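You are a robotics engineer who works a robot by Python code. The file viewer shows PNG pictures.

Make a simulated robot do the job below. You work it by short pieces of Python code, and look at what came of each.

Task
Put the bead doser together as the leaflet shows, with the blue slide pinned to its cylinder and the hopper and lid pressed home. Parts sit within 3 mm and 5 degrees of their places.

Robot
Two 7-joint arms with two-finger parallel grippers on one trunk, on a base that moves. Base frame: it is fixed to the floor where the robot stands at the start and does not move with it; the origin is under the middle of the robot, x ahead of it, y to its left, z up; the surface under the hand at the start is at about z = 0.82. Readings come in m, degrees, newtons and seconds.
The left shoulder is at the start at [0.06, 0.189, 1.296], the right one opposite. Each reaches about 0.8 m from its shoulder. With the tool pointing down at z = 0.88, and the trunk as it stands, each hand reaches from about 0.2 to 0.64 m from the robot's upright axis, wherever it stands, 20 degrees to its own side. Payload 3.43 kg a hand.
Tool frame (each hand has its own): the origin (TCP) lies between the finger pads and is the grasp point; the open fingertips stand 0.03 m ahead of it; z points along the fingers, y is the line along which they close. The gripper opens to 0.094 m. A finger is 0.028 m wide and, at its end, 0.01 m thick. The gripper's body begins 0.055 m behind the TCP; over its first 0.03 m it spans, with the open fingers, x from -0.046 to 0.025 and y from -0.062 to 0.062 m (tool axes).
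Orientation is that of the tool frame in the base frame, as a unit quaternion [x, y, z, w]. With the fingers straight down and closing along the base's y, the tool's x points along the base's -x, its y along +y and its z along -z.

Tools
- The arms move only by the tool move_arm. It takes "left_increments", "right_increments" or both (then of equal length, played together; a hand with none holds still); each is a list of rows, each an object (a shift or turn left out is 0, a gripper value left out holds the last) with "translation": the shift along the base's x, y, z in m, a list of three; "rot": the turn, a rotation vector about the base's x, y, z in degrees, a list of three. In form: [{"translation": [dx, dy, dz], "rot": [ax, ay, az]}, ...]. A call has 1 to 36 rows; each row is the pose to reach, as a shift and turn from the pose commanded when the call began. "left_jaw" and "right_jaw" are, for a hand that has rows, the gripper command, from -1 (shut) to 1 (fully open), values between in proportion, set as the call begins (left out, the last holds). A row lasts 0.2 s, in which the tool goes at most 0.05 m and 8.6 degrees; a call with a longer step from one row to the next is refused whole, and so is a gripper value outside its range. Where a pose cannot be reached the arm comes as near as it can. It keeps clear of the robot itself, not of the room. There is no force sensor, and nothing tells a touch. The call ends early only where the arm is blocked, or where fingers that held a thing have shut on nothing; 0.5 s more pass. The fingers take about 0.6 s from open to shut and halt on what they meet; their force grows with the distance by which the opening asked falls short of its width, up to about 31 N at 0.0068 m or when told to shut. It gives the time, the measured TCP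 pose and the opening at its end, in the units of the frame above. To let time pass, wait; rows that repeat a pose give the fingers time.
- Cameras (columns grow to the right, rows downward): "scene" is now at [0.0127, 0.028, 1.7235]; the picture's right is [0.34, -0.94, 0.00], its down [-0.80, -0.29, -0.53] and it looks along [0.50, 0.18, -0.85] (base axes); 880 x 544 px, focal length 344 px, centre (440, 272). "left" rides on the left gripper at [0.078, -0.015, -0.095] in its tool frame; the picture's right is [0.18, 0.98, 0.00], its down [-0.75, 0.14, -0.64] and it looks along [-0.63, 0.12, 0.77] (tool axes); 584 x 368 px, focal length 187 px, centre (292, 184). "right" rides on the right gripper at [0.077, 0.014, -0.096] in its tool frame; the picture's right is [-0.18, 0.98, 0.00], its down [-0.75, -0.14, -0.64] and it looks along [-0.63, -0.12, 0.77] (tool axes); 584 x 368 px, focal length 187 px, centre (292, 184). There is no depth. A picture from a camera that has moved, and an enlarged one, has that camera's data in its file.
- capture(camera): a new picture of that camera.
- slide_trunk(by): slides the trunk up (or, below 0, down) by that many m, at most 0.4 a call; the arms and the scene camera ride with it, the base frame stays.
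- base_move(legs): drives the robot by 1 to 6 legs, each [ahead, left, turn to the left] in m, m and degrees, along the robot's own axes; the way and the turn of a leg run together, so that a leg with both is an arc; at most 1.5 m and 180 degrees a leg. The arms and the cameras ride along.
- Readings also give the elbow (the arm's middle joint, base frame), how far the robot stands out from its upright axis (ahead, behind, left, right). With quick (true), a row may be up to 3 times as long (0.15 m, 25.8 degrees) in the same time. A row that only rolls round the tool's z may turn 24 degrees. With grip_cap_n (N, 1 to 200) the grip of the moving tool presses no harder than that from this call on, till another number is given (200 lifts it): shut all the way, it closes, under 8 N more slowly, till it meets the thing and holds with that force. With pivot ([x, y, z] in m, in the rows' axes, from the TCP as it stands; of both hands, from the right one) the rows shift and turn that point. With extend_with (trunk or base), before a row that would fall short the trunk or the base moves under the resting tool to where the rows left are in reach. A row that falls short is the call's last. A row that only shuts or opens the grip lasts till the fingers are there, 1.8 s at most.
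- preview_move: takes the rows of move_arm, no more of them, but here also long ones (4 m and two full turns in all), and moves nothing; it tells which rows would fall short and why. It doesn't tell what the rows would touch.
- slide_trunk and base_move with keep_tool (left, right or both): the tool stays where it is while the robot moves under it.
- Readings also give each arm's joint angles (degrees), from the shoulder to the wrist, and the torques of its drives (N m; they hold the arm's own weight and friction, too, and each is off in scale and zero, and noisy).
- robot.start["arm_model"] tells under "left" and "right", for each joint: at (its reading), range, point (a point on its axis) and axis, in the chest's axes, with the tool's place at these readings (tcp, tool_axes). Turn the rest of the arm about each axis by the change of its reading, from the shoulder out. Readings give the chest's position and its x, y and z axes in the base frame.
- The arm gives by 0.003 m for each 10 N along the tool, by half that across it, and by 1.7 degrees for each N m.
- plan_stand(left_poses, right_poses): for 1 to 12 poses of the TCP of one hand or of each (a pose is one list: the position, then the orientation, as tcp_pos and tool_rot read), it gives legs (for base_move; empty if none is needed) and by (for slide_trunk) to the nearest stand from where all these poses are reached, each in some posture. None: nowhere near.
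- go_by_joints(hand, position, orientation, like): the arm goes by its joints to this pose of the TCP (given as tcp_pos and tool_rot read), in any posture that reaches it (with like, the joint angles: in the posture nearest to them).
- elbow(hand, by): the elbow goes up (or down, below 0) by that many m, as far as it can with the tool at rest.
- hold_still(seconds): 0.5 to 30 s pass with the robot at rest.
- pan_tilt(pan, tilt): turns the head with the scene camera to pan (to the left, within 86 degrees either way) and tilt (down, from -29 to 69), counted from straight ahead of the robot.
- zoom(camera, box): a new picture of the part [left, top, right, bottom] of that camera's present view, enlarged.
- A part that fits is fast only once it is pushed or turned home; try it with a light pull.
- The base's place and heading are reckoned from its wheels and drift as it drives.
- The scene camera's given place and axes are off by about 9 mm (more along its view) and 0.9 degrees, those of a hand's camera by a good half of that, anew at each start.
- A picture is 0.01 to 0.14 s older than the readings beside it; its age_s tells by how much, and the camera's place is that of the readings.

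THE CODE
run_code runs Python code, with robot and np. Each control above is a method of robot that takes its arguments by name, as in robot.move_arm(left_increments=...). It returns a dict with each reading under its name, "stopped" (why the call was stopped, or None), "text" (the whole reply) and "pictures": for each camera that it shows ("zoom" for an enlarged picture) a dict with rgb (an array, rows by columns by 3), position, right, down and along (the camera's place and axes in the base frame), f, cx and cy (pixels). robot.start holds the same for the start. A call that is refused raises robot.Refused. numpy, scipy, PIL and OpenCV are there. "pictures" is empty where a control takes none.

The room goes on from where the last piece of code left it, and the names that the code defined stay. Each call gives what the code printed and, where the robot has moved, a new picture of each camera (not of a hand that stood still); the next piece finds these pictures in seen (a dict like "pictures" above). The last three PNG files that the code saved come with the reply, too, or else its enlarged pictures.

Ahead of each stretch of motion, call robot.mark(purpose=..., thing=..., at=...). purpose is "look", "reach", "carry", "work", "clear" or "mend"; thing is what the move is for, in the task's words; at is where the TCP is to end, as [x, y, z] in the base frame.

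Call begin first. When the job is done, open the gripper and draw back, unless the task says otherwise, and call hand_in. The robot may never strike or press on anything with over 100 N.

Request:
begin()

```text
The code runs in /workdir/runs/start0.
t: 0.0
left_tcp_pos: [0.2947, 0.4213, 1.2107]
left_tool_rot: [0.001, 1.0, -0.001, -0.001]
left_finger_gap: 0.094
left_joint angles: [44.7, 1.6, 26.1, 106.2, 0.0, 46.1, -44.7]
left_joint torques: [0.09, -8.82, -7.69, -3.19, -0.15, 0.05, 0.19]
left_elbow: [0.136, 0.2664, 1.5799]
right_tcp_pos: [0.3503, 0.0133, 1.1989]
right_tool_rot: [0.0, 1.0, -0.001, -0.001]
right_finger_gap: 0.094
right_joint angles: [-35.1, 14.1, 12.5, 109.7, 0.0, 43.7, 35.1]
right_joint torques: [-0.06, -7.4, -5.25, -3.18, -0.02, 0.03, -0.01]
right_elbow: [0.1754, -0.1074, 1.5782]
trunk travel left (down, up): [-0.868, 0.122]
robot x, y, heading: [0.0007, -0.0015, -0.0]
stands out: [0.404, 0.23, 0.483, 0.279]
chest position: [0.0013, 0.002, 1.2948]
chest axes: [[1.0, 0.0, -0.0009], [0.0, 1.0, -0.0011], [0.0009, 0.0011, 1.0]]
head pan, tilt: [20.1, 57.9]
at 0 s; pictures: scene, right, left
```

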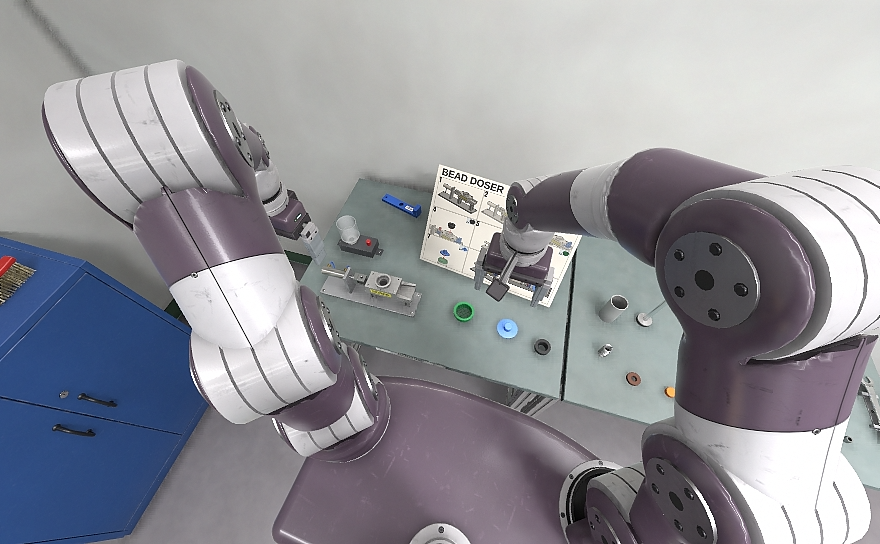

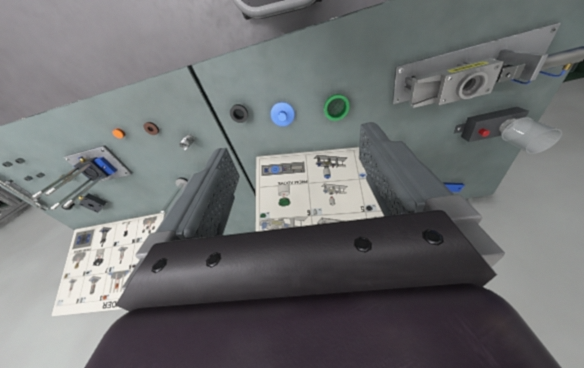

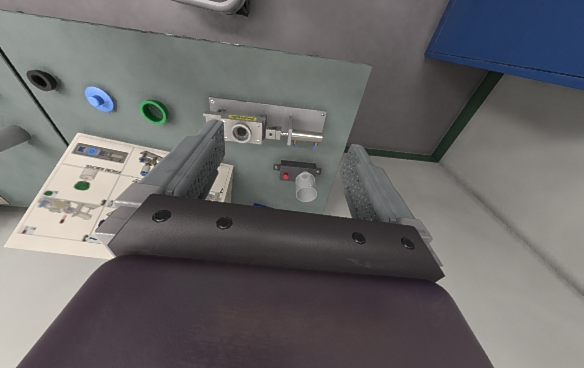

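```python
from PIL import Image
import os
def save(p,name,scale=1):
    im=Image.fromarray(p['rgb'] if isinstance(p,dict) else p)
    if scale!=1: im=im.resize((int(im.width*scale),int(im.height*scale)),Image.LANCZOS)
    im.save(name)
r=robot.zoom(camera='scene',box=[410,155,590,310]); z1=r['pictures']['zoom']; save(z1,'a.png'); print(z1['rgb'].shape,{k:v for k,v in z1.items() if k!='rgb'})
r=robot.zoom(camera='scene',box=[300,180,440,330]); z2=r['pictures']['zoom']; save(z2,'b.png')
r=robot.zoom(camera='left',box=[0,120,180,270]); z3=r['pictures']['zoom']; save(z3,'c.png')
print(robot.start.keys()); print(robot.start['arm_model'])
```

```text
(544, 880, 3) {'position': array([0.0127, 0.028 , 1.7235]), 'right': array([ 3.433e-01, -9.392e-01,  7.000e-04]), 'down': array([-0.7958, -0.2913, -0.5309]), 'along': array([ 0.4989,  0.1817, -0.8474]), 'f': 1208.4, 'cx': 229.4, 'cy': 410.6, 'age_s': 0.041}
dict_keys(['stopped', 'text', 't', 'left_tcp_pos', 'left_tool_rot', 'left_finger_gap', 'left_joint angles', 'left_joint torques', 'left_elbow', 'right_tcp_pos', 'right_tool_rot', 'right_finger_gap', 'right_joint angles', 'right_joint torques', 'right_elbow', 'trunk travel left (down, up)', 'robot x, y, heading', 'stands out', 'chest position', 'chest axes', 'head pan, tilt', 'pictures', 'arm_model'])
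{'left': {'at': [44.74, 1.58, 26.09, 106.23, -0.01, 46.1, -44.74], 'range': [[-129.0, 129.0], [-18.0, 155.0], [-26.0, 95.0], [2.0, 147.0], [-164.0, 164.0], [-115.0, 55.0], [-172.0, 172.0]], 'point': [[0.059, 0.1875, -0.0993], [0.0589, 0.1874, 0.0007], [0.0619, 0.1903, 0.1594], [0.1359, 0.2637, 0.284], [0.1973, 0.3245, 0.2491], [0.2916, 0.418, 0.1217], [0.2916, 0.4181, 0.0517]], 'axis': [[-0.0009, -0.0011, 1.0], [-0.7039, 0.7103, 0.0002], [-0.7039, 0.7103, 0.0002], [-0.7039, 0.7103, 0.0002], [-0.5124, -0.508, 0.6924], [-0.7039, 0.7103, 0.0003], [-0.0008, -0.0012, 1.0]], 'slides': [False, False, False, False, False, False, False], 'tcp': [0.2917, 0.4182, -0.0833], 'tool_axes': [[-1.0, 0.0, -0.0008], [0.0, 1.0, 0.0012], [0.0008, 0.0012, -1.0]]}, 'right': {'at': [-35.08, 14.13, 12.52, 109.65, 0.0, 43.71, 35.07], 'range': [[-129.0, 129.0], [-18.0, 155.0], [-26.0, 95.0], [2.0, 147.0], [-164.0, 164.0], [-115.0, 55.0], [-172.0, 172.0]], 'point': [[0.059, -0.1902, -0.0998], [0.0589, -0.1903, 0.0002], [0.0905, -0.1682, 0.1543], [0.174, -0.1096, 0.2807], [0.2435, -0.0608, 0.2422], [0.3476, 0.0124, 0.1094], [0.3476, 0.0125, 0.0394]], 'axis': [[0.0009, 0.0011, -1.0], [-0.5747, 0.8184, 0.0004], [-0.5747, 0.8184, 0.0004], [-0.5747, 0.8184, 0.0004], [0.566, 0.3979, -0.722], [-0.5747, 0.8183, 0.0004], [0.0007, 0.001, -1.0]], 'slides': [False, False, False, False, False, False, False], 'tcp': [0.3477, 0.0126, -0.0956], 'tool_axes': [[-1.0, -0.0002, -0.0007], [-0.0002, 1.0, 0.001], [0.0007, 0.001, -1.0]]}}
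at 0 s; pictures: a.png, b.png, c.png
```

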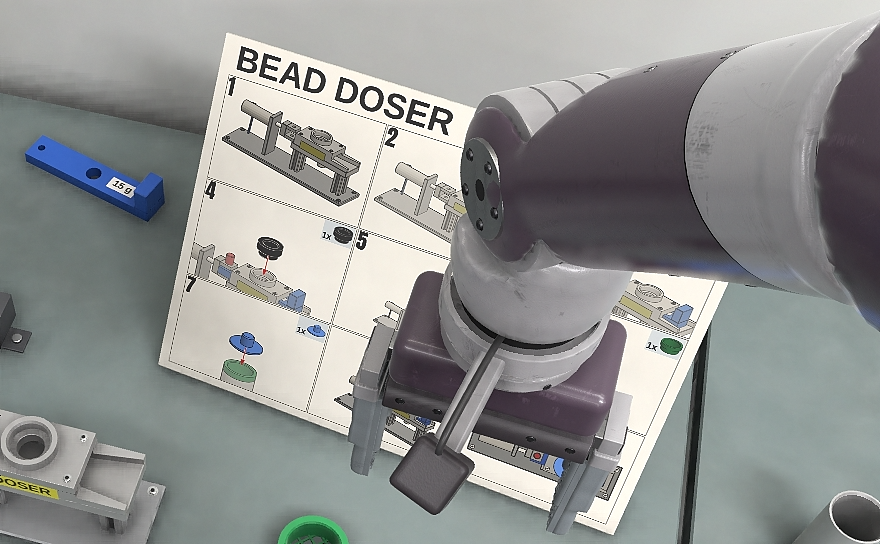

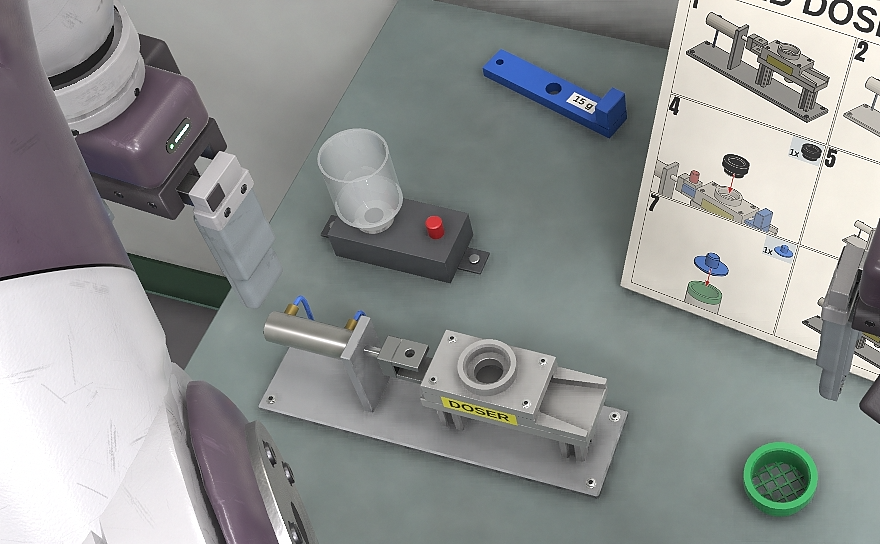

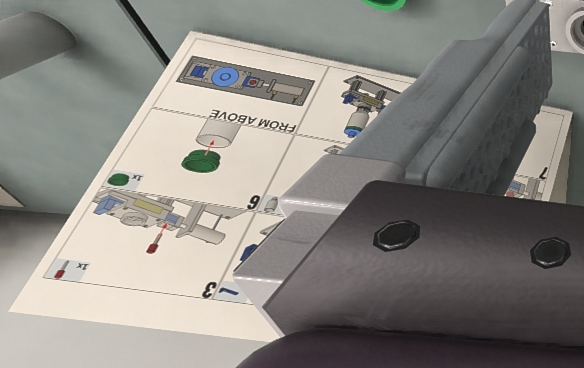

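```python
def Z(cam,box,name=None,rot=0,scale=1):
    p=robot.zoom(camera=cam,box=box)['pictures']['zoom']
    if name:
        a=p['rgb']
        if rot: a=np.ascontiguousarray(np.rot90(a,rot))
        save(a,name,scale)
    return p
Z('right',[245,140,395,235],'a.png',2,2)
Z('left',[10,160,130,250],'b.png',2,2)
Z('left',[55,125,175,200],'c.png',2,2)
```

```text
at 0 s; pictures: a.png, b.png, c.png
```

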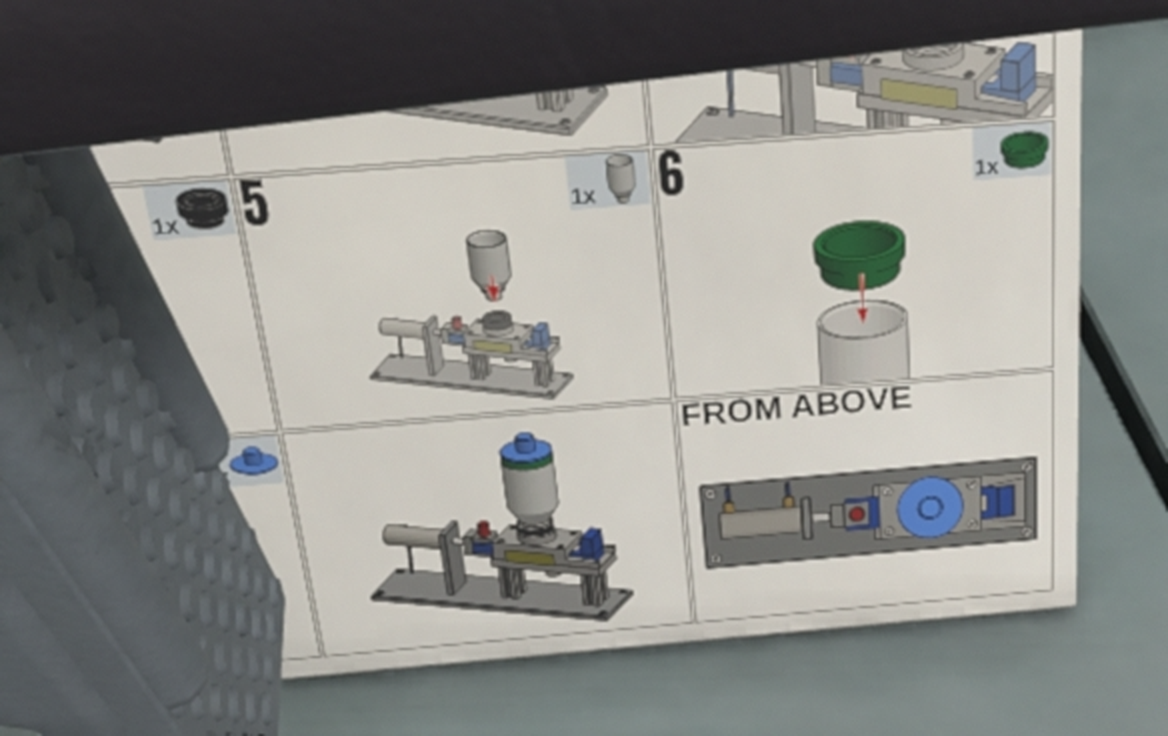

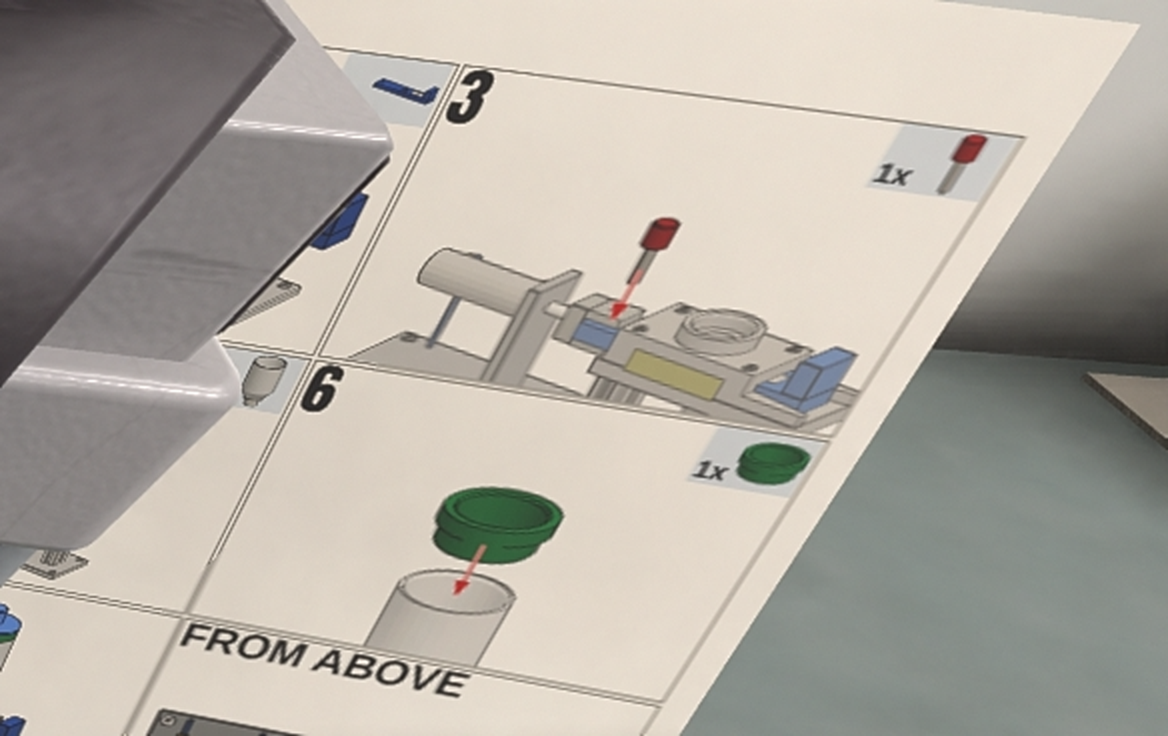

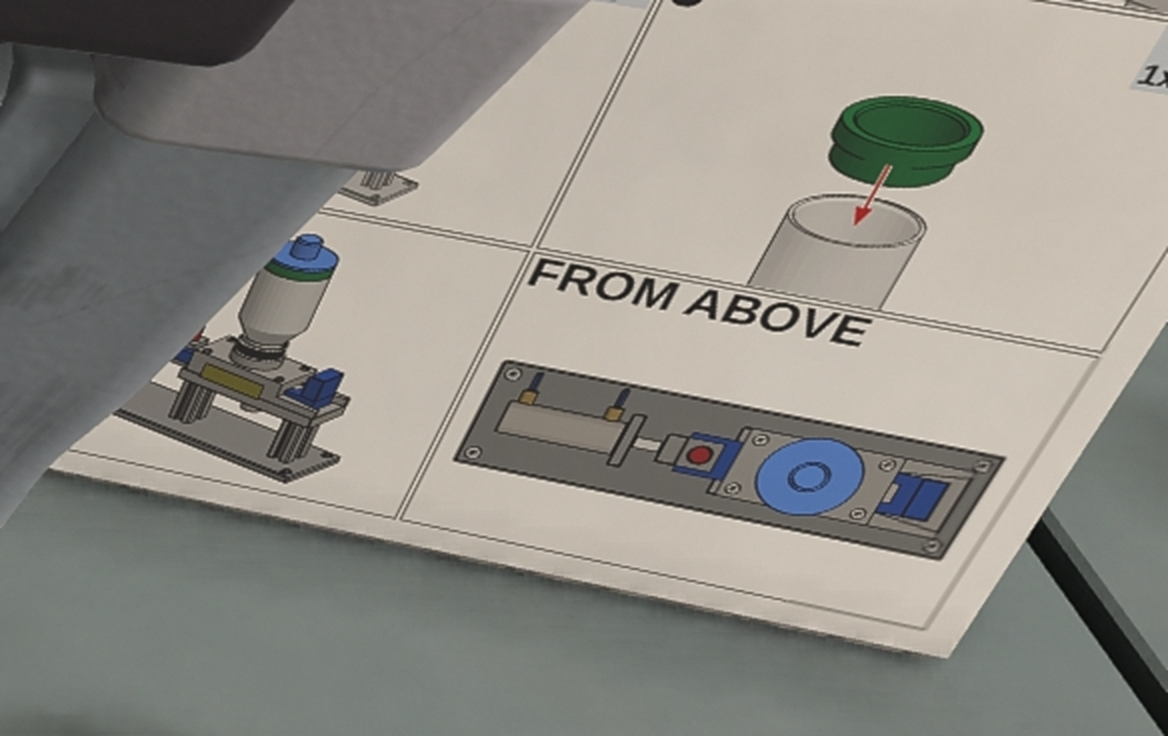

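```python
P={}
P['s_dos']=Z('scene',[315,250,430,322],'a.png',0,1.6)
P['l_dos']=Z('left',[200,85,335,170],'b.png',0,2)
P['r_dos']=Z('right',[385,10,584,135],'c.png',0,2)
for k,p in P.items(): print(k,{a:b for a,b in p.items() if a!='rgb'})
```

```text
s_dos {'position': array([0.0127, 0.028 , 1.7235]), 'right': array([ 3.433e-01, -9.392e-01,  7.000e-04]), 'down': array([-0.7958, -0.2913, -0.5309]), 'along': array([ 0.4989,  0.1817, -0.8474]), 'f': 2601.4, 'cx': 950.0, 'cy': 166.2, 'age_s': 0.041}
l_dos {'position': array([0.2142, 0.4079, 1.306 ]), 'right': array([-0.1853,  0.9827, -0.0015]), 'down': array([0.7532, 0.1429, 0.6421]), 'along': array([ 0.6311,  0.1179, -0.7666]), 'f': 809.2, 'cx': 398.0, 'cy': 428.4, 'age_s': 0.045}
r_dos {'position': array([0.2723, 0.0294, 1.2943]), 'right': array([ 1.852e-01,  9.827e-01, -5.000e-04]), 'down': array([ 0.7536, -0.1417,  0.6418]), 'along': array([ 0.6307, -0.1192, -0.7669]), 'f': 549.0, 'cx': -272.9, 'cy': 511.2, 'age_s': 0.039}
at 0 s; pictures: a.png, b.png, c.png
```

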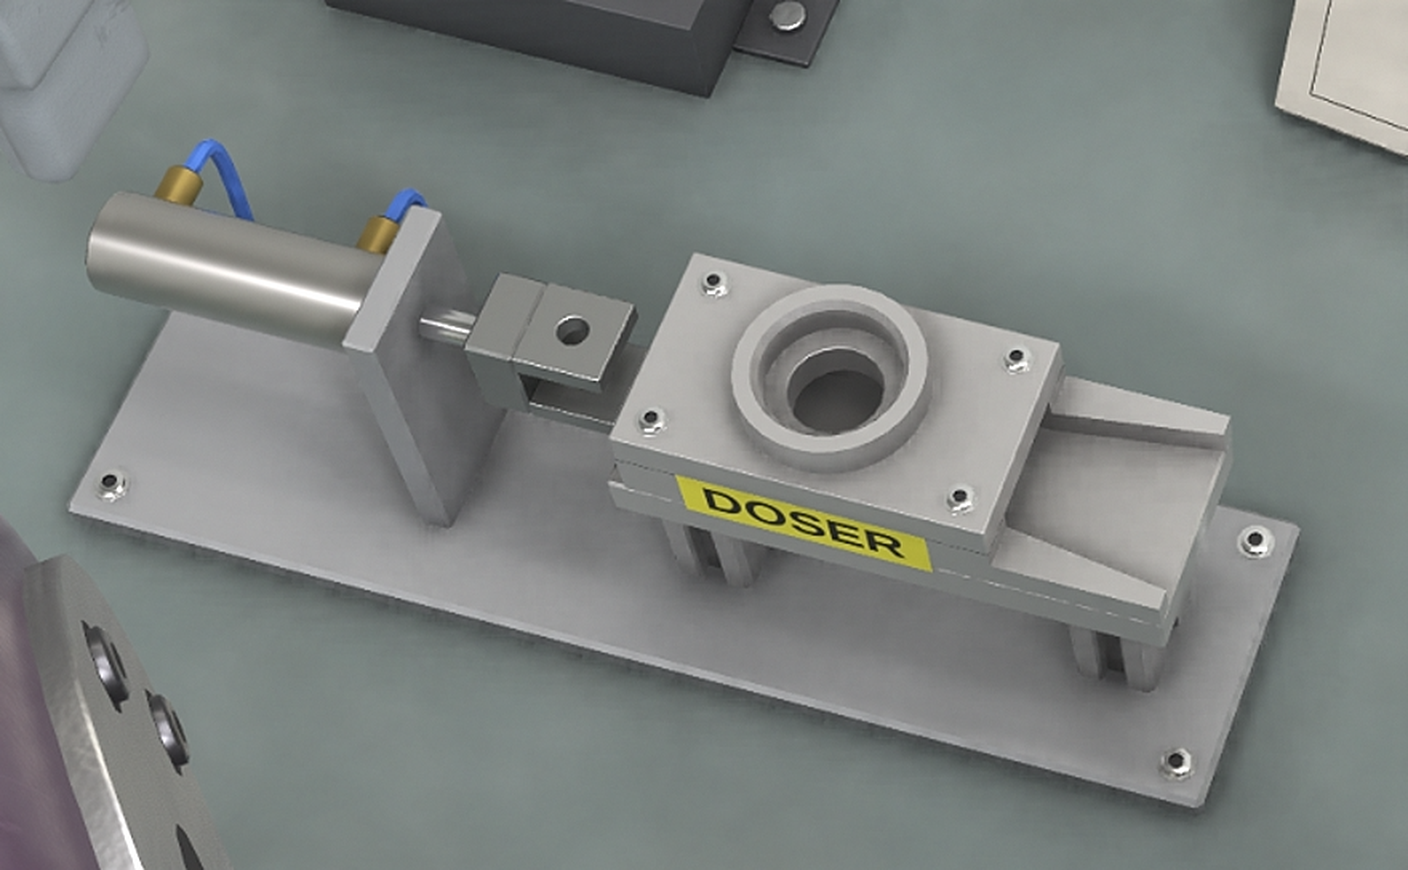

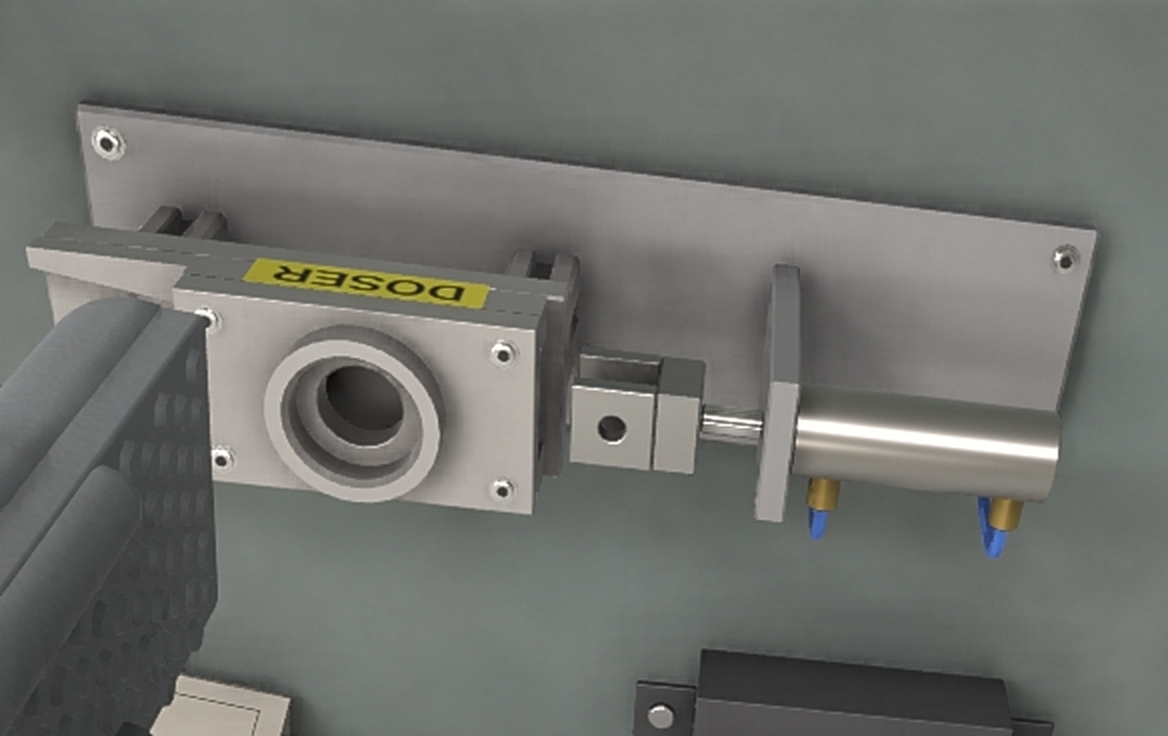

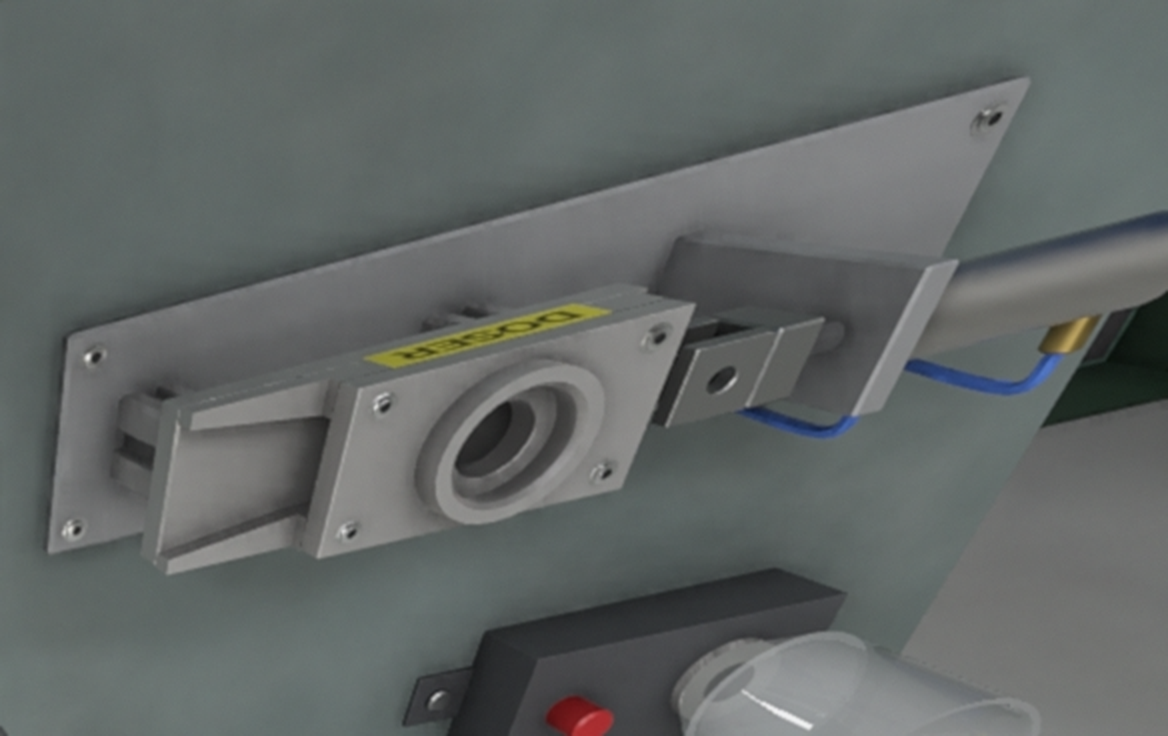

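```python
P['s_hold']=Z('scene',[325,185,440,262],'a.png',0,1.6)
P['l_hold']=Z('left',[245,150,345,213],'b.png',0,2)
P['r_hold']=Z('right',[430,100,580,200],'c.png',0,2)
```

```text
at 0 s; pictures: a.png, b.png, c.png
```

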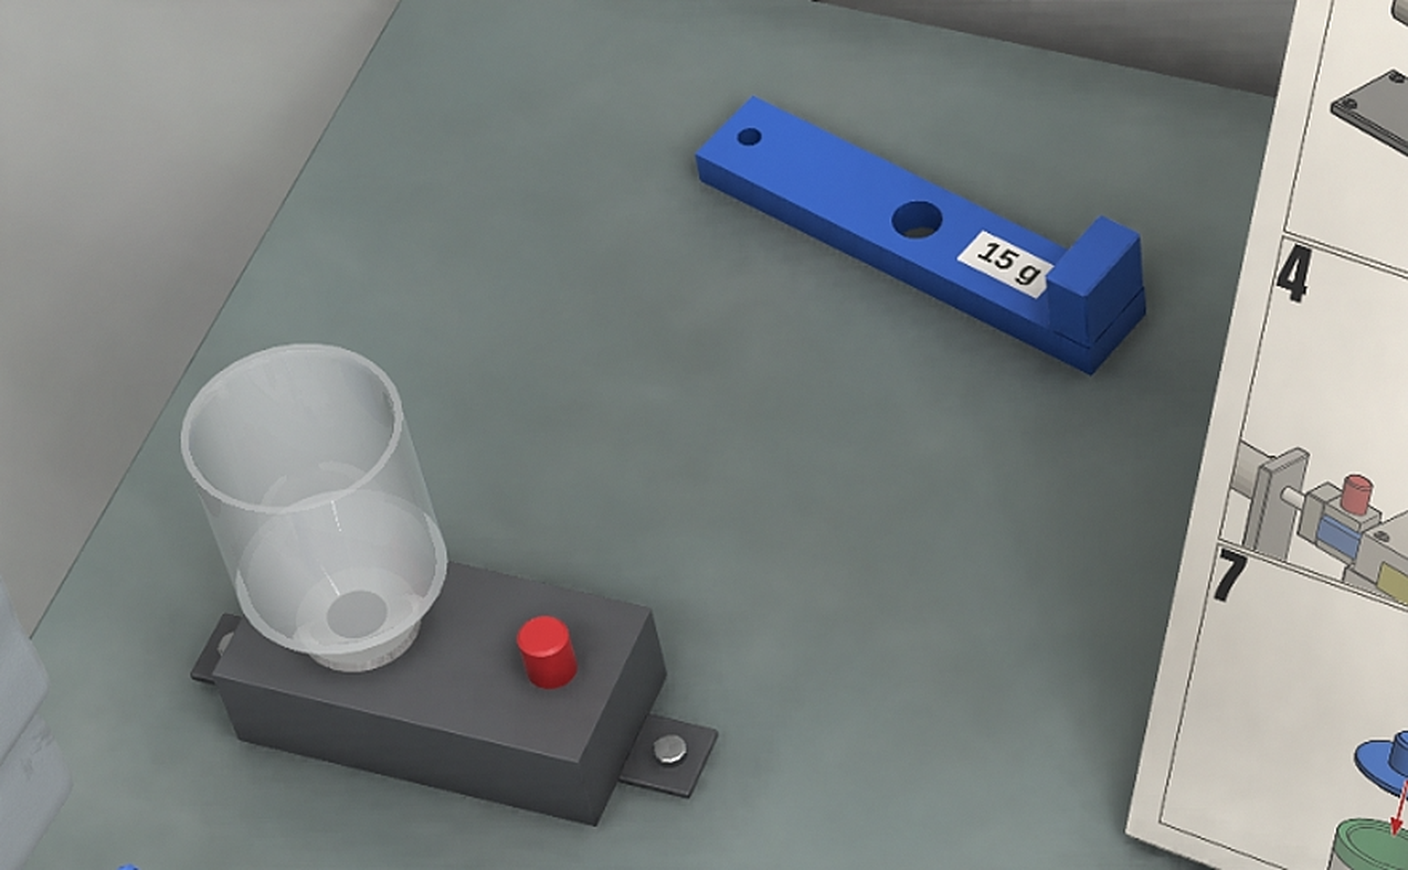

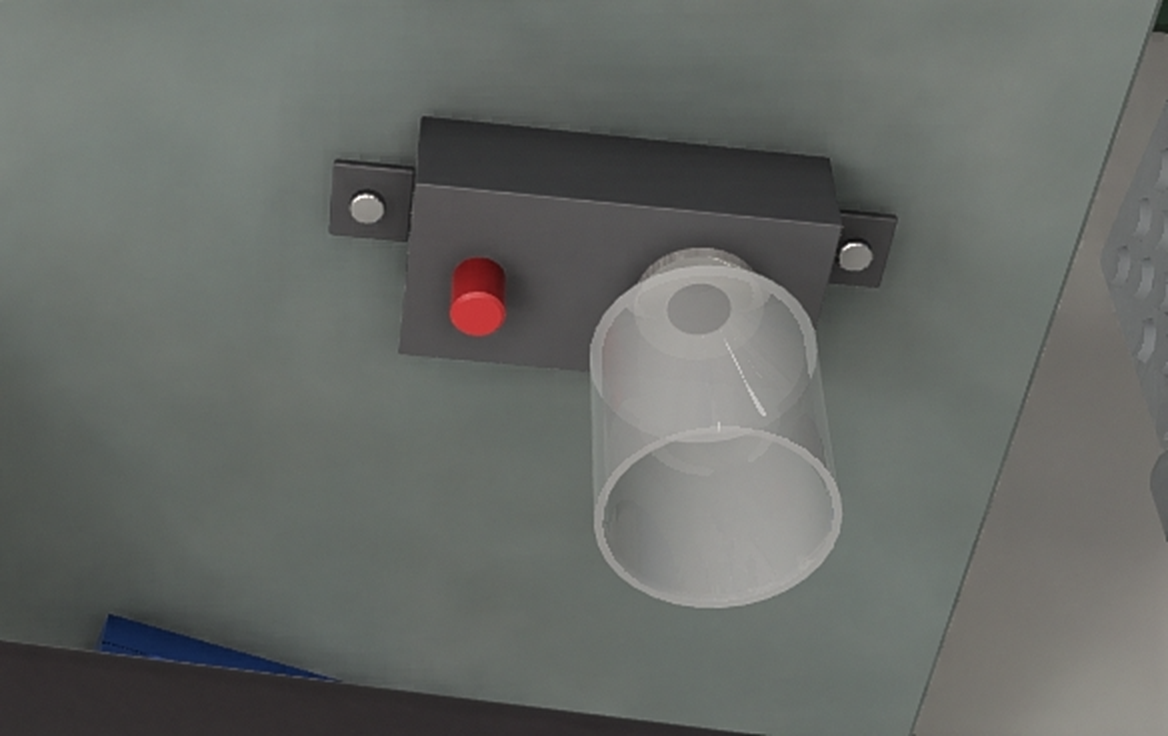

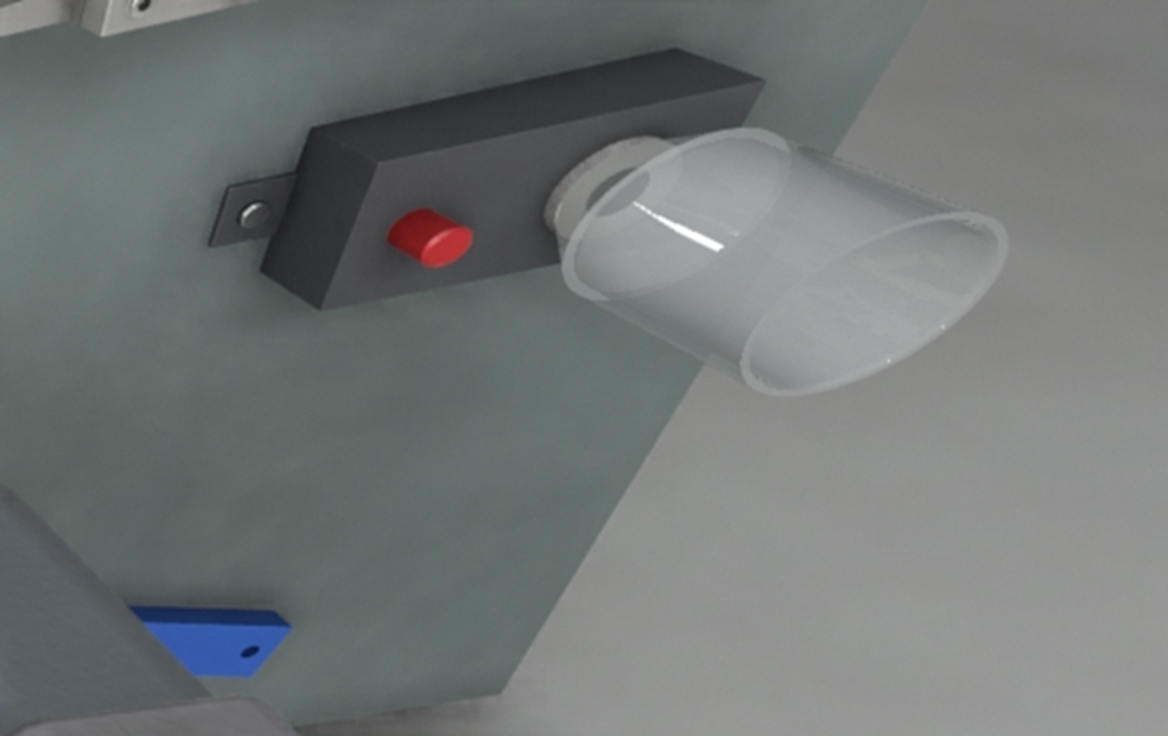

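```python
P['s_par']=Z('scene',[445,292,560,362],'a.png',0,1.6)
P['l_par']=Z('left',[20,50,180,150],'b.png',0,2)
P['r_par']=Z('right',[222,70,362,158],'c.png',0,2)
```

```text
at 0 s; pictures: a.png, b.png, c.png
```

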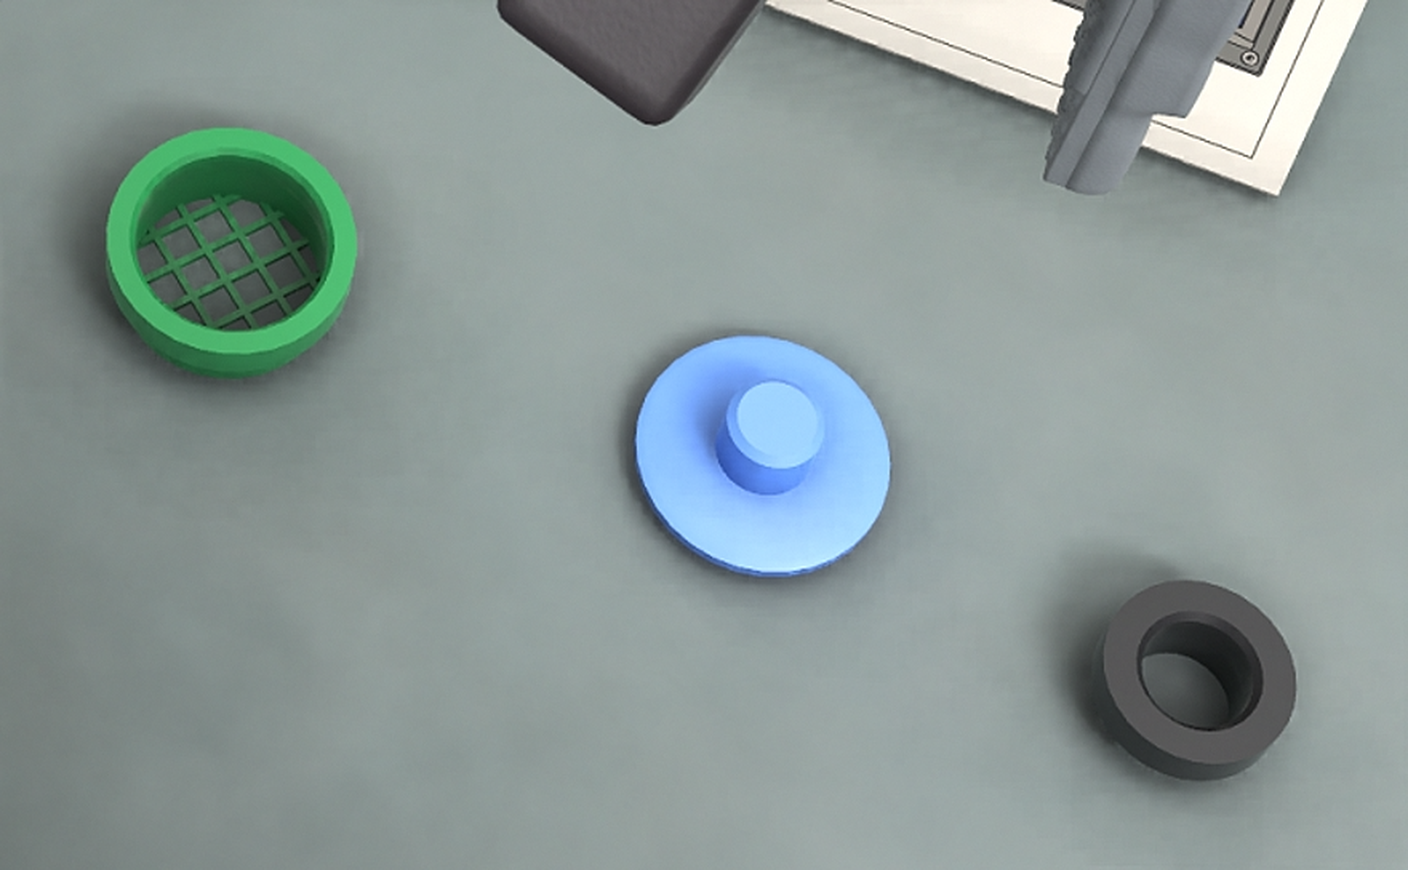

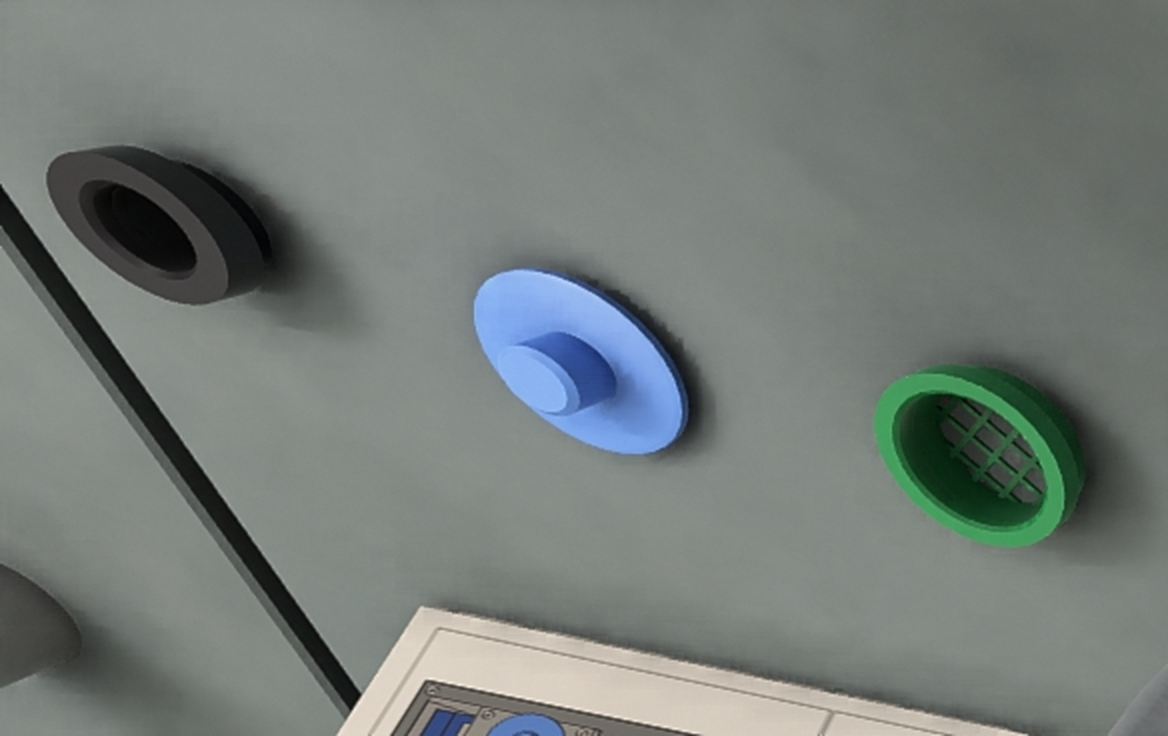

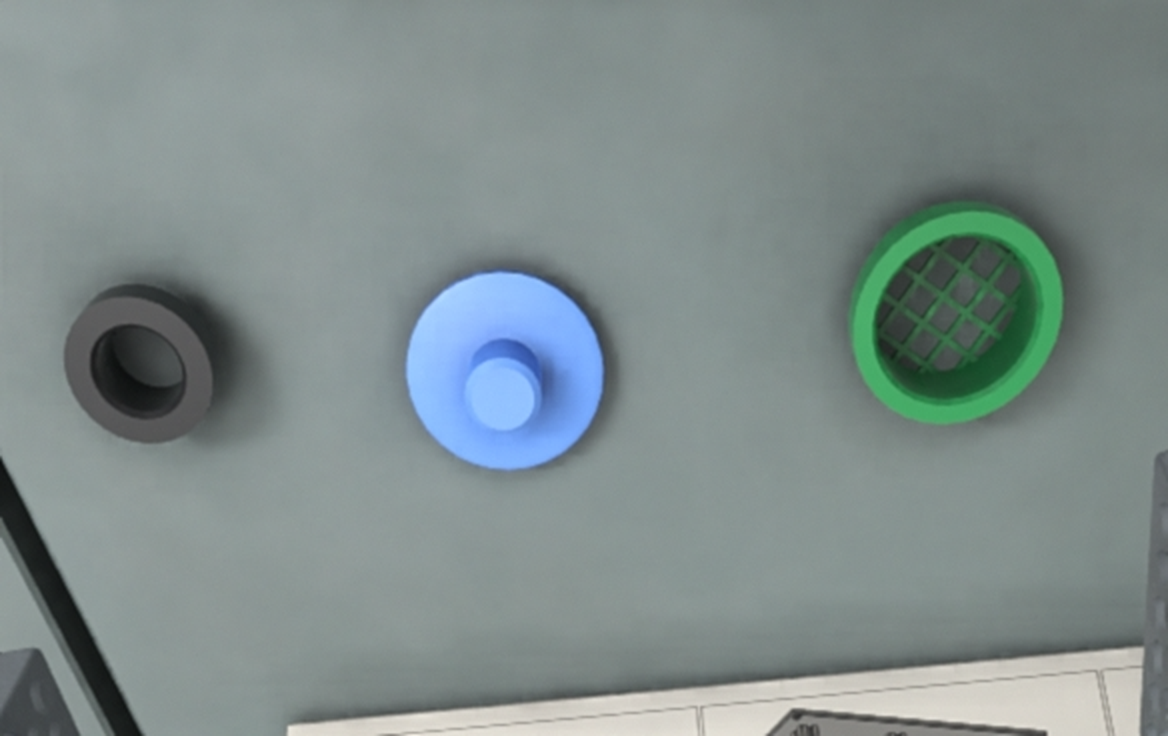

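```python
from scipy.spatial.transform import Rotation as Rot
from scipy.optimize import least_squares
np.set_printoptions(precision=4,suppress=True,linewidth=160)
CAM={'s':'scene','l':'left','r':'right'}
SC={'s':1.6,'l':2,'r':2}
corr={c:np.zeros(6) for c in 'slr'}
def campose(k,cr=None):
    p=P[k]; c=(cr or corr)[k[0]]
    R=np.array([p['right'],p['down'],p['along']]).T
    U,_,Vt=np.linalg.svd(R); R=U@Vt
    return np.array(p['position'])+R@c[:3], R@Rot.from_rotvec(c[3:]).as_matrix()
def proj(k,X,cr=None):
    t,R=campose(k,cr); p=P[k]; q=(np.asarray(X)-t)@R
    return np.stack([p['cx']+p['f']*q[...,0]/q[...,2],p['cy']+p['f']*q[...,1]/q[...,2]],-1)*SC[k[0]]
def ray(k,uv,cr=None):
    t,R=campose(k,cr); p=P[k]; u,v=np.array(uv)/SC[k[0]]
    d=R@np.array([(u-p['cx'])/p['f'],(v-p['cy'])/p['f'],1]); return t,d/np.linalg.norm(d)
def onz(k,uv,z):
    t,d=ray(k,uv); return t+d*(z-t[2])/d[2]
def tri(ob):
    A=np.zeros((3,3));b=np.zeros(3)
    for k,uv in ob.items():
        t,d=ray(k,uv); M=np.eye(3)-np.outer(d,d); A+=M;b+=M@t
    return np.linalg.solve(A,b)
OBS={
'sc_fp':{'s_dos':(713,281),'l_dos':(503,490),'r_dos':(604,472)},
'sc_fm':{'s_dos':(1016,357),'l_dos':(221,460),'r_dos':(349,531)},
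'sc_np':{'s_dos':(651,417),'l_dos':(504,353),'r_dos':(659,337)},
'sc_nm':{'s_dos':(960,496),'r_dos':(384,405)},
'tp_fp':{'s_dos':(694,253),'l_dos':(532,514),'r_dos':(622,487)},
'tp_fm':{'s_dos':(1061,343),'r_dos':(318,558)},
'tp_np':{'s_dos':(610,437),'l_dos':(537,331),'r_dos':(696,304)},
'tp_nm':{'s_dos':(986,535),'l_dos':(173,288),'r_dos':(357,387)},
'clev':{'s_dos':(572,329),'l_dos':(612,429),'r_dos':(722,380)},
'bs_np':{'s_dos':(109,483),'l_dos':(1066,260),'r_dos':(993,118)},
'bs_nm':{'s_dos':(1177,761),'l_dos':(107,143),'r_dos':(95,357)},
'bs_fm':{'s_dos':(1256,540),'r_dos':(74,529)},
'bc_np':{'s_dos':(68,511),'l_dos':(1097,231),'r_dos':(1030,78)},
'rail_n_out':{'s_dos':(1160,610),'l_dos':(26,247),'r_dos':(191,412)},
'rail_n_in':{'s_dos':(1166,591),'l_dos':(28,266),'r_dos':(189,430)},
'rail_f_out':{'s_dos':(1230,417),'r_dos':(166,575)},
'rail_f_in':{'s_dos':(1225,434),'r_dos':(168,559)},
'h_scr':{'s_hold':(670,748),'l_hold':(367,208),'r_hold':(256,214)},
'pin':{'s_hold':(543,636),'l_hold':(477,314),'r_hold':(447,246)},
'h_nm':{'s_hold':(579,760),'l_hold':(416,183),'r_hold':(379,162)},
'h_fm':{'s_hold':(650,607),'l_hold':(399,353),'r_hold':(321,309)},
'h_np':{'s_hold':(213,674),'l_hold':(840,225),'r_hold':(766,81)},
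'h_nm_b':{'s_hold':(596,826),'l_hold':(422,116),'r_hold':(311,128)},
'h_np_b':{'s_hold':(239,740),'l_hold':(829,157),'r_hold':(677,48)},
'sl_hole':{'s_hold':(749,136),'r_hold':(250,652)},
'sl_tn':{'s_hold':(696,155),'r_hold':(291,626)},
'sl_tf':{'s_hold':(753,96),'r_hold':(252,677)},
'lid':{'s_par':(777,421),'l_par':(533,379),'r_par':(502,396)},
'sieve':{'s_par':(232,240),'l_par':(972,460),'r_par':(957,317)},
'ring':{'s_par':(1200,671),'l_par':(139,229),'r_par':(138,370)},
'leaf':{'s_par':(1278,195),'l_par':(421,607),'r_par':(288,726)},
}
def BA(OBS,verbose=True,extra=None):
    names=list(OBS); X0=np.array([tri(OBS[n]) for n in names])
    x0=np.concatenate([corr[c] for c in 'slr']+[X0.ravel()])
    sig={'s':np.array([.005,.005,.008]+[np.radians(.6)]*3),'l':np.array([.003,.003,.0045]+[np.radians(.35)]*3)}; sig['r']=sig['l']
    def res(x):
        cr={c:x[6*i:6*i+6] for i,c in enumerate('slr')}; X=x[18:].reshape(-1,3)
        cp={}
        out=[cr[c]/sig[c] for c in 'slr']
        for n,Xi in zip(names,X):
            for k,uv in OBS[n].items():
                if k not in cp: cp[k]=campose(k,cr)
                t,R=cp[k];p=P[k];q=(Xi-t)@R
                out.append((np.array([p['cx']+p['f']*q[0]/q[2],p['cy']+p['f']*q[1]/q[2]])*SC[k[0]]-uv)/1.5)
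        if extra: out.append(extra(cr,dict(zip(names,X))))
        return np.concatenate(out)
    s=least_squares(res,x0,x_scale=0.01,loss='soft_l1',f_scale=2)
    for i,c in enumerate('slr'): corr[c]=s.x[6*i:6*i+6]
    X=dict(zip(names,s.x[18:].reshape(-1,3)))
    if verbose:
        for c in 'slr': print(c,corr[c][:3]*1000,np.degrees(corr[c][3:]))
        for n in names: print(n,X[n],{k:np.round(proj(k,X[n])-uv,1).tolist() for k,uv in OBS[n].items()})
    return X
X=BA(OBS)
```

```text
s [-3.8753 -3.1566  1.4649] [-0.0914  0.5539  0.3123]
l [-0.2426  1.9136 -1.7085] [0.1665 0.0412 0.0217]
r [-1.8335 -2.4475  2.077 ] [-0.2683  0.3694 -0.1892]
sc_fp [0.4254 0.3683 0.9165] {'s_dos': [0.5, 0.3], 'l_dos': [0.3, 0.0], 'r_dos': [0.4, 0.2]}
sc_fm [0.4301 0.2952 0.9168] {'s_dos': [1.0, 0.0], 'l_dos': [0.5, -0.8], 'r_dos': [0.9, 0.7]}
sc_np [0.3878 0.3658 0.9171] {'s_dos': [-0.3, 1.1], 'l_dos': [-0.2, 1.4], 'r_dos': [-0.0, -0.1]}
sc_nm [0.3926 0.2928 0.9174] {'s_dos': [0.0, 0.5], 'r_dos': [0.3, 0.6]}
tp_fp [0.4313 0.3762 0.916 ] {'s_dos': [-0.5, -0.8], 'l_dos': [-0.3, -0.4], 'r_dos': [-0.5, -0.4]}
tp_fm [0.4367 0.2872 0.9173] {'s_dos': [0.0, -0.4], 'r_dos': [-0.2, -0.5]}
tp_np [0.381  0.3731 0.9156] {'s_dos': [-1.5, -0.3], 'l_dos': [-0.8, 0.3], 'r_dos': [-0.8, -0.3]}
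tp_nm [0.3869 0.2846 0.9148] {'s_dos': [-1.2, -0.2], 'l_dos': [-0.5, -0.7], 'r_dos': [-0.5, 1.0]}
clev [0.405  0.3946 0.9124] {'s_dos': [0.5, 0.4], 'l_dos': [0.3, 0.6], 'r_dos': [0.2, -0.4]}
bs_np [0.3659 0.5165 0.833 ] {'s_dos': [0.7, -0.3], 'l_dos': [0.6, 0.2], 'r_dos': [-0.1, -0.7]}
bs_nm [0.3841 0.2435 0.8336] {'s_dos': [-0.0, -0.0], 'l_dos': [-0.0, 0.2], 'r_dos': [-0.1, -0.3]}
bs_fm [0.4459 0.248  0.8315] {'s_dos': [0.0, 0.6], 'r_dos': [0.5, 0.9]}
bc_np [0.3569 0.5235 0.8304] {'s_dos': [0.7, -1.3], 'l_dos': [0.6, 0.0], 'r_dos': [-0.6, -1.8]}
rail_n_out [0.3891 0.2449 0.9008] {'s_dos': [0.3, -0.4], 'l_dos': [0.2, -0.9], 'r_dos': [0.3, 0.5]}
rail_n_in [0.3938 0.2451 0.9014] {'s_dos': [1.2, -0.7], 'l_dos': [0.5, -0.3], 'r_dos': [0.4, -1.0]}
rail_f_out [0.4406 0.2487 0.9003] {'s_dos': [0.1, -0.9], 'r_dos': [-0.5, -1.3]}
rail_f_in [0.435  0.2477 0.9017] {'s_dos': [-0.0, 0.2], 'r_dos': [0.1, 0.3]}
h_scr [0.5512 0.4216 0.8294] {'s_hold': [-0.7, 0.5], 'l_hold': [-0.2, -0.3], 'r_hold': [-0.1, 1.3]}
pin [0.5491 0.452  0.8708] {'s_hold': [-0.2, -0.2], 'l_hold': [-0.1, -0.8], 'r_hold': [0.1, 0.7]}
h_nm [0.5234 0.4319 0.8553] {'s_hold': [-0.8, 1.3], 'l_hold': [-0.2, 0.3], 'r_hold': [-0.1, 1.2]}
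h_fm [0.5775 0.4355 0.8556] {'s_hold': [0.2, 1.0], 'l_hold': [0.3, -0.3], 'r_hold': [0.4, 1.7]}
h_np [0.5162 0.5394 0.8552] {'s_hold': [0.4, -0.0], 'l_hold': [0.2, 0.3], 'r_hold': [0.0, -0.5]}
h_nm_b [0.5233 0.432  0.8243] {'s_hold': [-0.2, -0.5], 'l_hold': [-0.1, 0.0], 'r_hold': [-0.3, -0.6]}
h_np_b [0.5158 0.5394 0.8246] {'s_hold': [-0.1, -0.6], 'l_hold': [-0.2, 0.2], 'r_hold': [-0.3, -0.8]}
sl_hole [0.7691 0.4944 0.8349] {'s_hold': [-0.0, 0.0], 'r_hold': [-0.0, 0.0]}
sl_tn [0.7567 0.5069 0.8342] {'s_hold': [-0.1, 0.1], 'r_hold': [-0.1, 0.3]}
sl_tf [0.7836 0.4993 0.8367] {'s_hold': [0.0, -0.0], 'r_hold': [0.0, -0.0]}
lid [ 0.4297 -0.0236  0.8514] {'s_par': [0.2, 0.3], 'l_par': [-0.1, 1.3], 'r_par': [0.1, -0.8]}
sieve [0.4327 0.1044 0.8477] {'s_par': [-1.0, 1.2], 'l_par': [-0.4, 0.8], 'r_par': [-0.3, 1.1]}
ring [ 0.4059 -0.1239  0.8468] {'s_par': [0.1, 0.4], 'l_par': [-0.2, 0.4], 'r_par': [0.5, 0.0]}
leaf [ 0.5357 -0.1227  0.8305] {'s_par': [0.4, -1.3], 'l_par': [0.1, -1.1], 'r_par': [0.0, -0.9]}
at 0 s; pictures: none, as the robot has not moved
```

```python
P['s_all']=robot.start['pictures']['scene']; P['l_all']=robot.start['pictures']['left']; P['r_all']=robot.start['pictures']['right']
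zt=0.8243
def vert(k,uv_b,uv_t,zb):
    B=onz(k,uv_b,zb); t,d=ray(k,uv_t)
    s=np.dot(B[:2]-t[:2],d[:2])/np.dot(d[:2],d[:2]); return B,t+s*d
print('tail near bottom/top',vert('s_hold',(1091,375),(1085,296),zt))
print('tail near bottom/slide top',vert('s_hold',(1091,375),(1089,347),zt))
print('tip',vert('s_hold',(700,181),(696,155),zt))
for n,uv in dict(a=(1085,296),b=(1141,236),c=(1103,216),d=(1047,276)).items(): print(n,onz('s_hold',uv,0.860))
for n,uv in dict(tn=(696,155),tf=(753,96),hole=(749,136),big=(917,219),en=(1089,347),ef=(1144,287)).items(): print(n,onz('s_hold',uv,0.836))
for uv in [(560,400),(340,338),(360,178),(430,191)]: print('table',onz('s_all',np.array(uv)*1.6,zt))
print('leaf BL',onz('s_hold',(1126,833),0.8305))
print('leaf TR',tri({'l_all':(2*4,2*247),'s_all':(1.6*605,1.6*205)}))
P['s_sl']=Z('scene',[378,190,426,220],'a.png',0,1.6)
Z('scene',[300,300,640,510],'b.png',0,1.3)
Z('left',[100,0,400,190],'c.png',0,2)
```

```text
tail near bottom/top (array([0.7231, 0.3624, 0.8243]), array([0.7231, 0.3624, 0.8594]))
tail near bottom/slide top (array([0.7231, 0.3624, 0.8243]), array([0.7231, 0.3624, 0.8369]))
tip (array([0.7553, 0.5064, 0.8243]), array([0.7555, 0.5061, 0.8357]))
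a [0.7226 0.3622 0.86  ]
b [0.7502 0.3552 0.86  ]
c [0.7538 0.3688 0.86  ]
d [0.726  0.3756 0.86  ]
tn [0.7552 0.5059 0.836 ]
tf [0.7842 0.4997 0.836 ]
hole [0.7681 0.4938 0.836 ]
big [0.7539 0.4312 0.836 ]
en [0.7238 0.3627 0.836 ]
ef [0.7517 0.3559 0.836 ]
table [ 0.291  -0.1939  0.8243]
table [0.2517 0.4025 0.8243]
table [0.8328 0.6317 0.8243]
table [0.8585 0.3646 0.8243]
leaf BL [0.5672 0.29   0.8305]
leaf TR [ 0.716  -0.1628  1.078 ]
at 0 s; pictures: a.png, b.png, c.png
```

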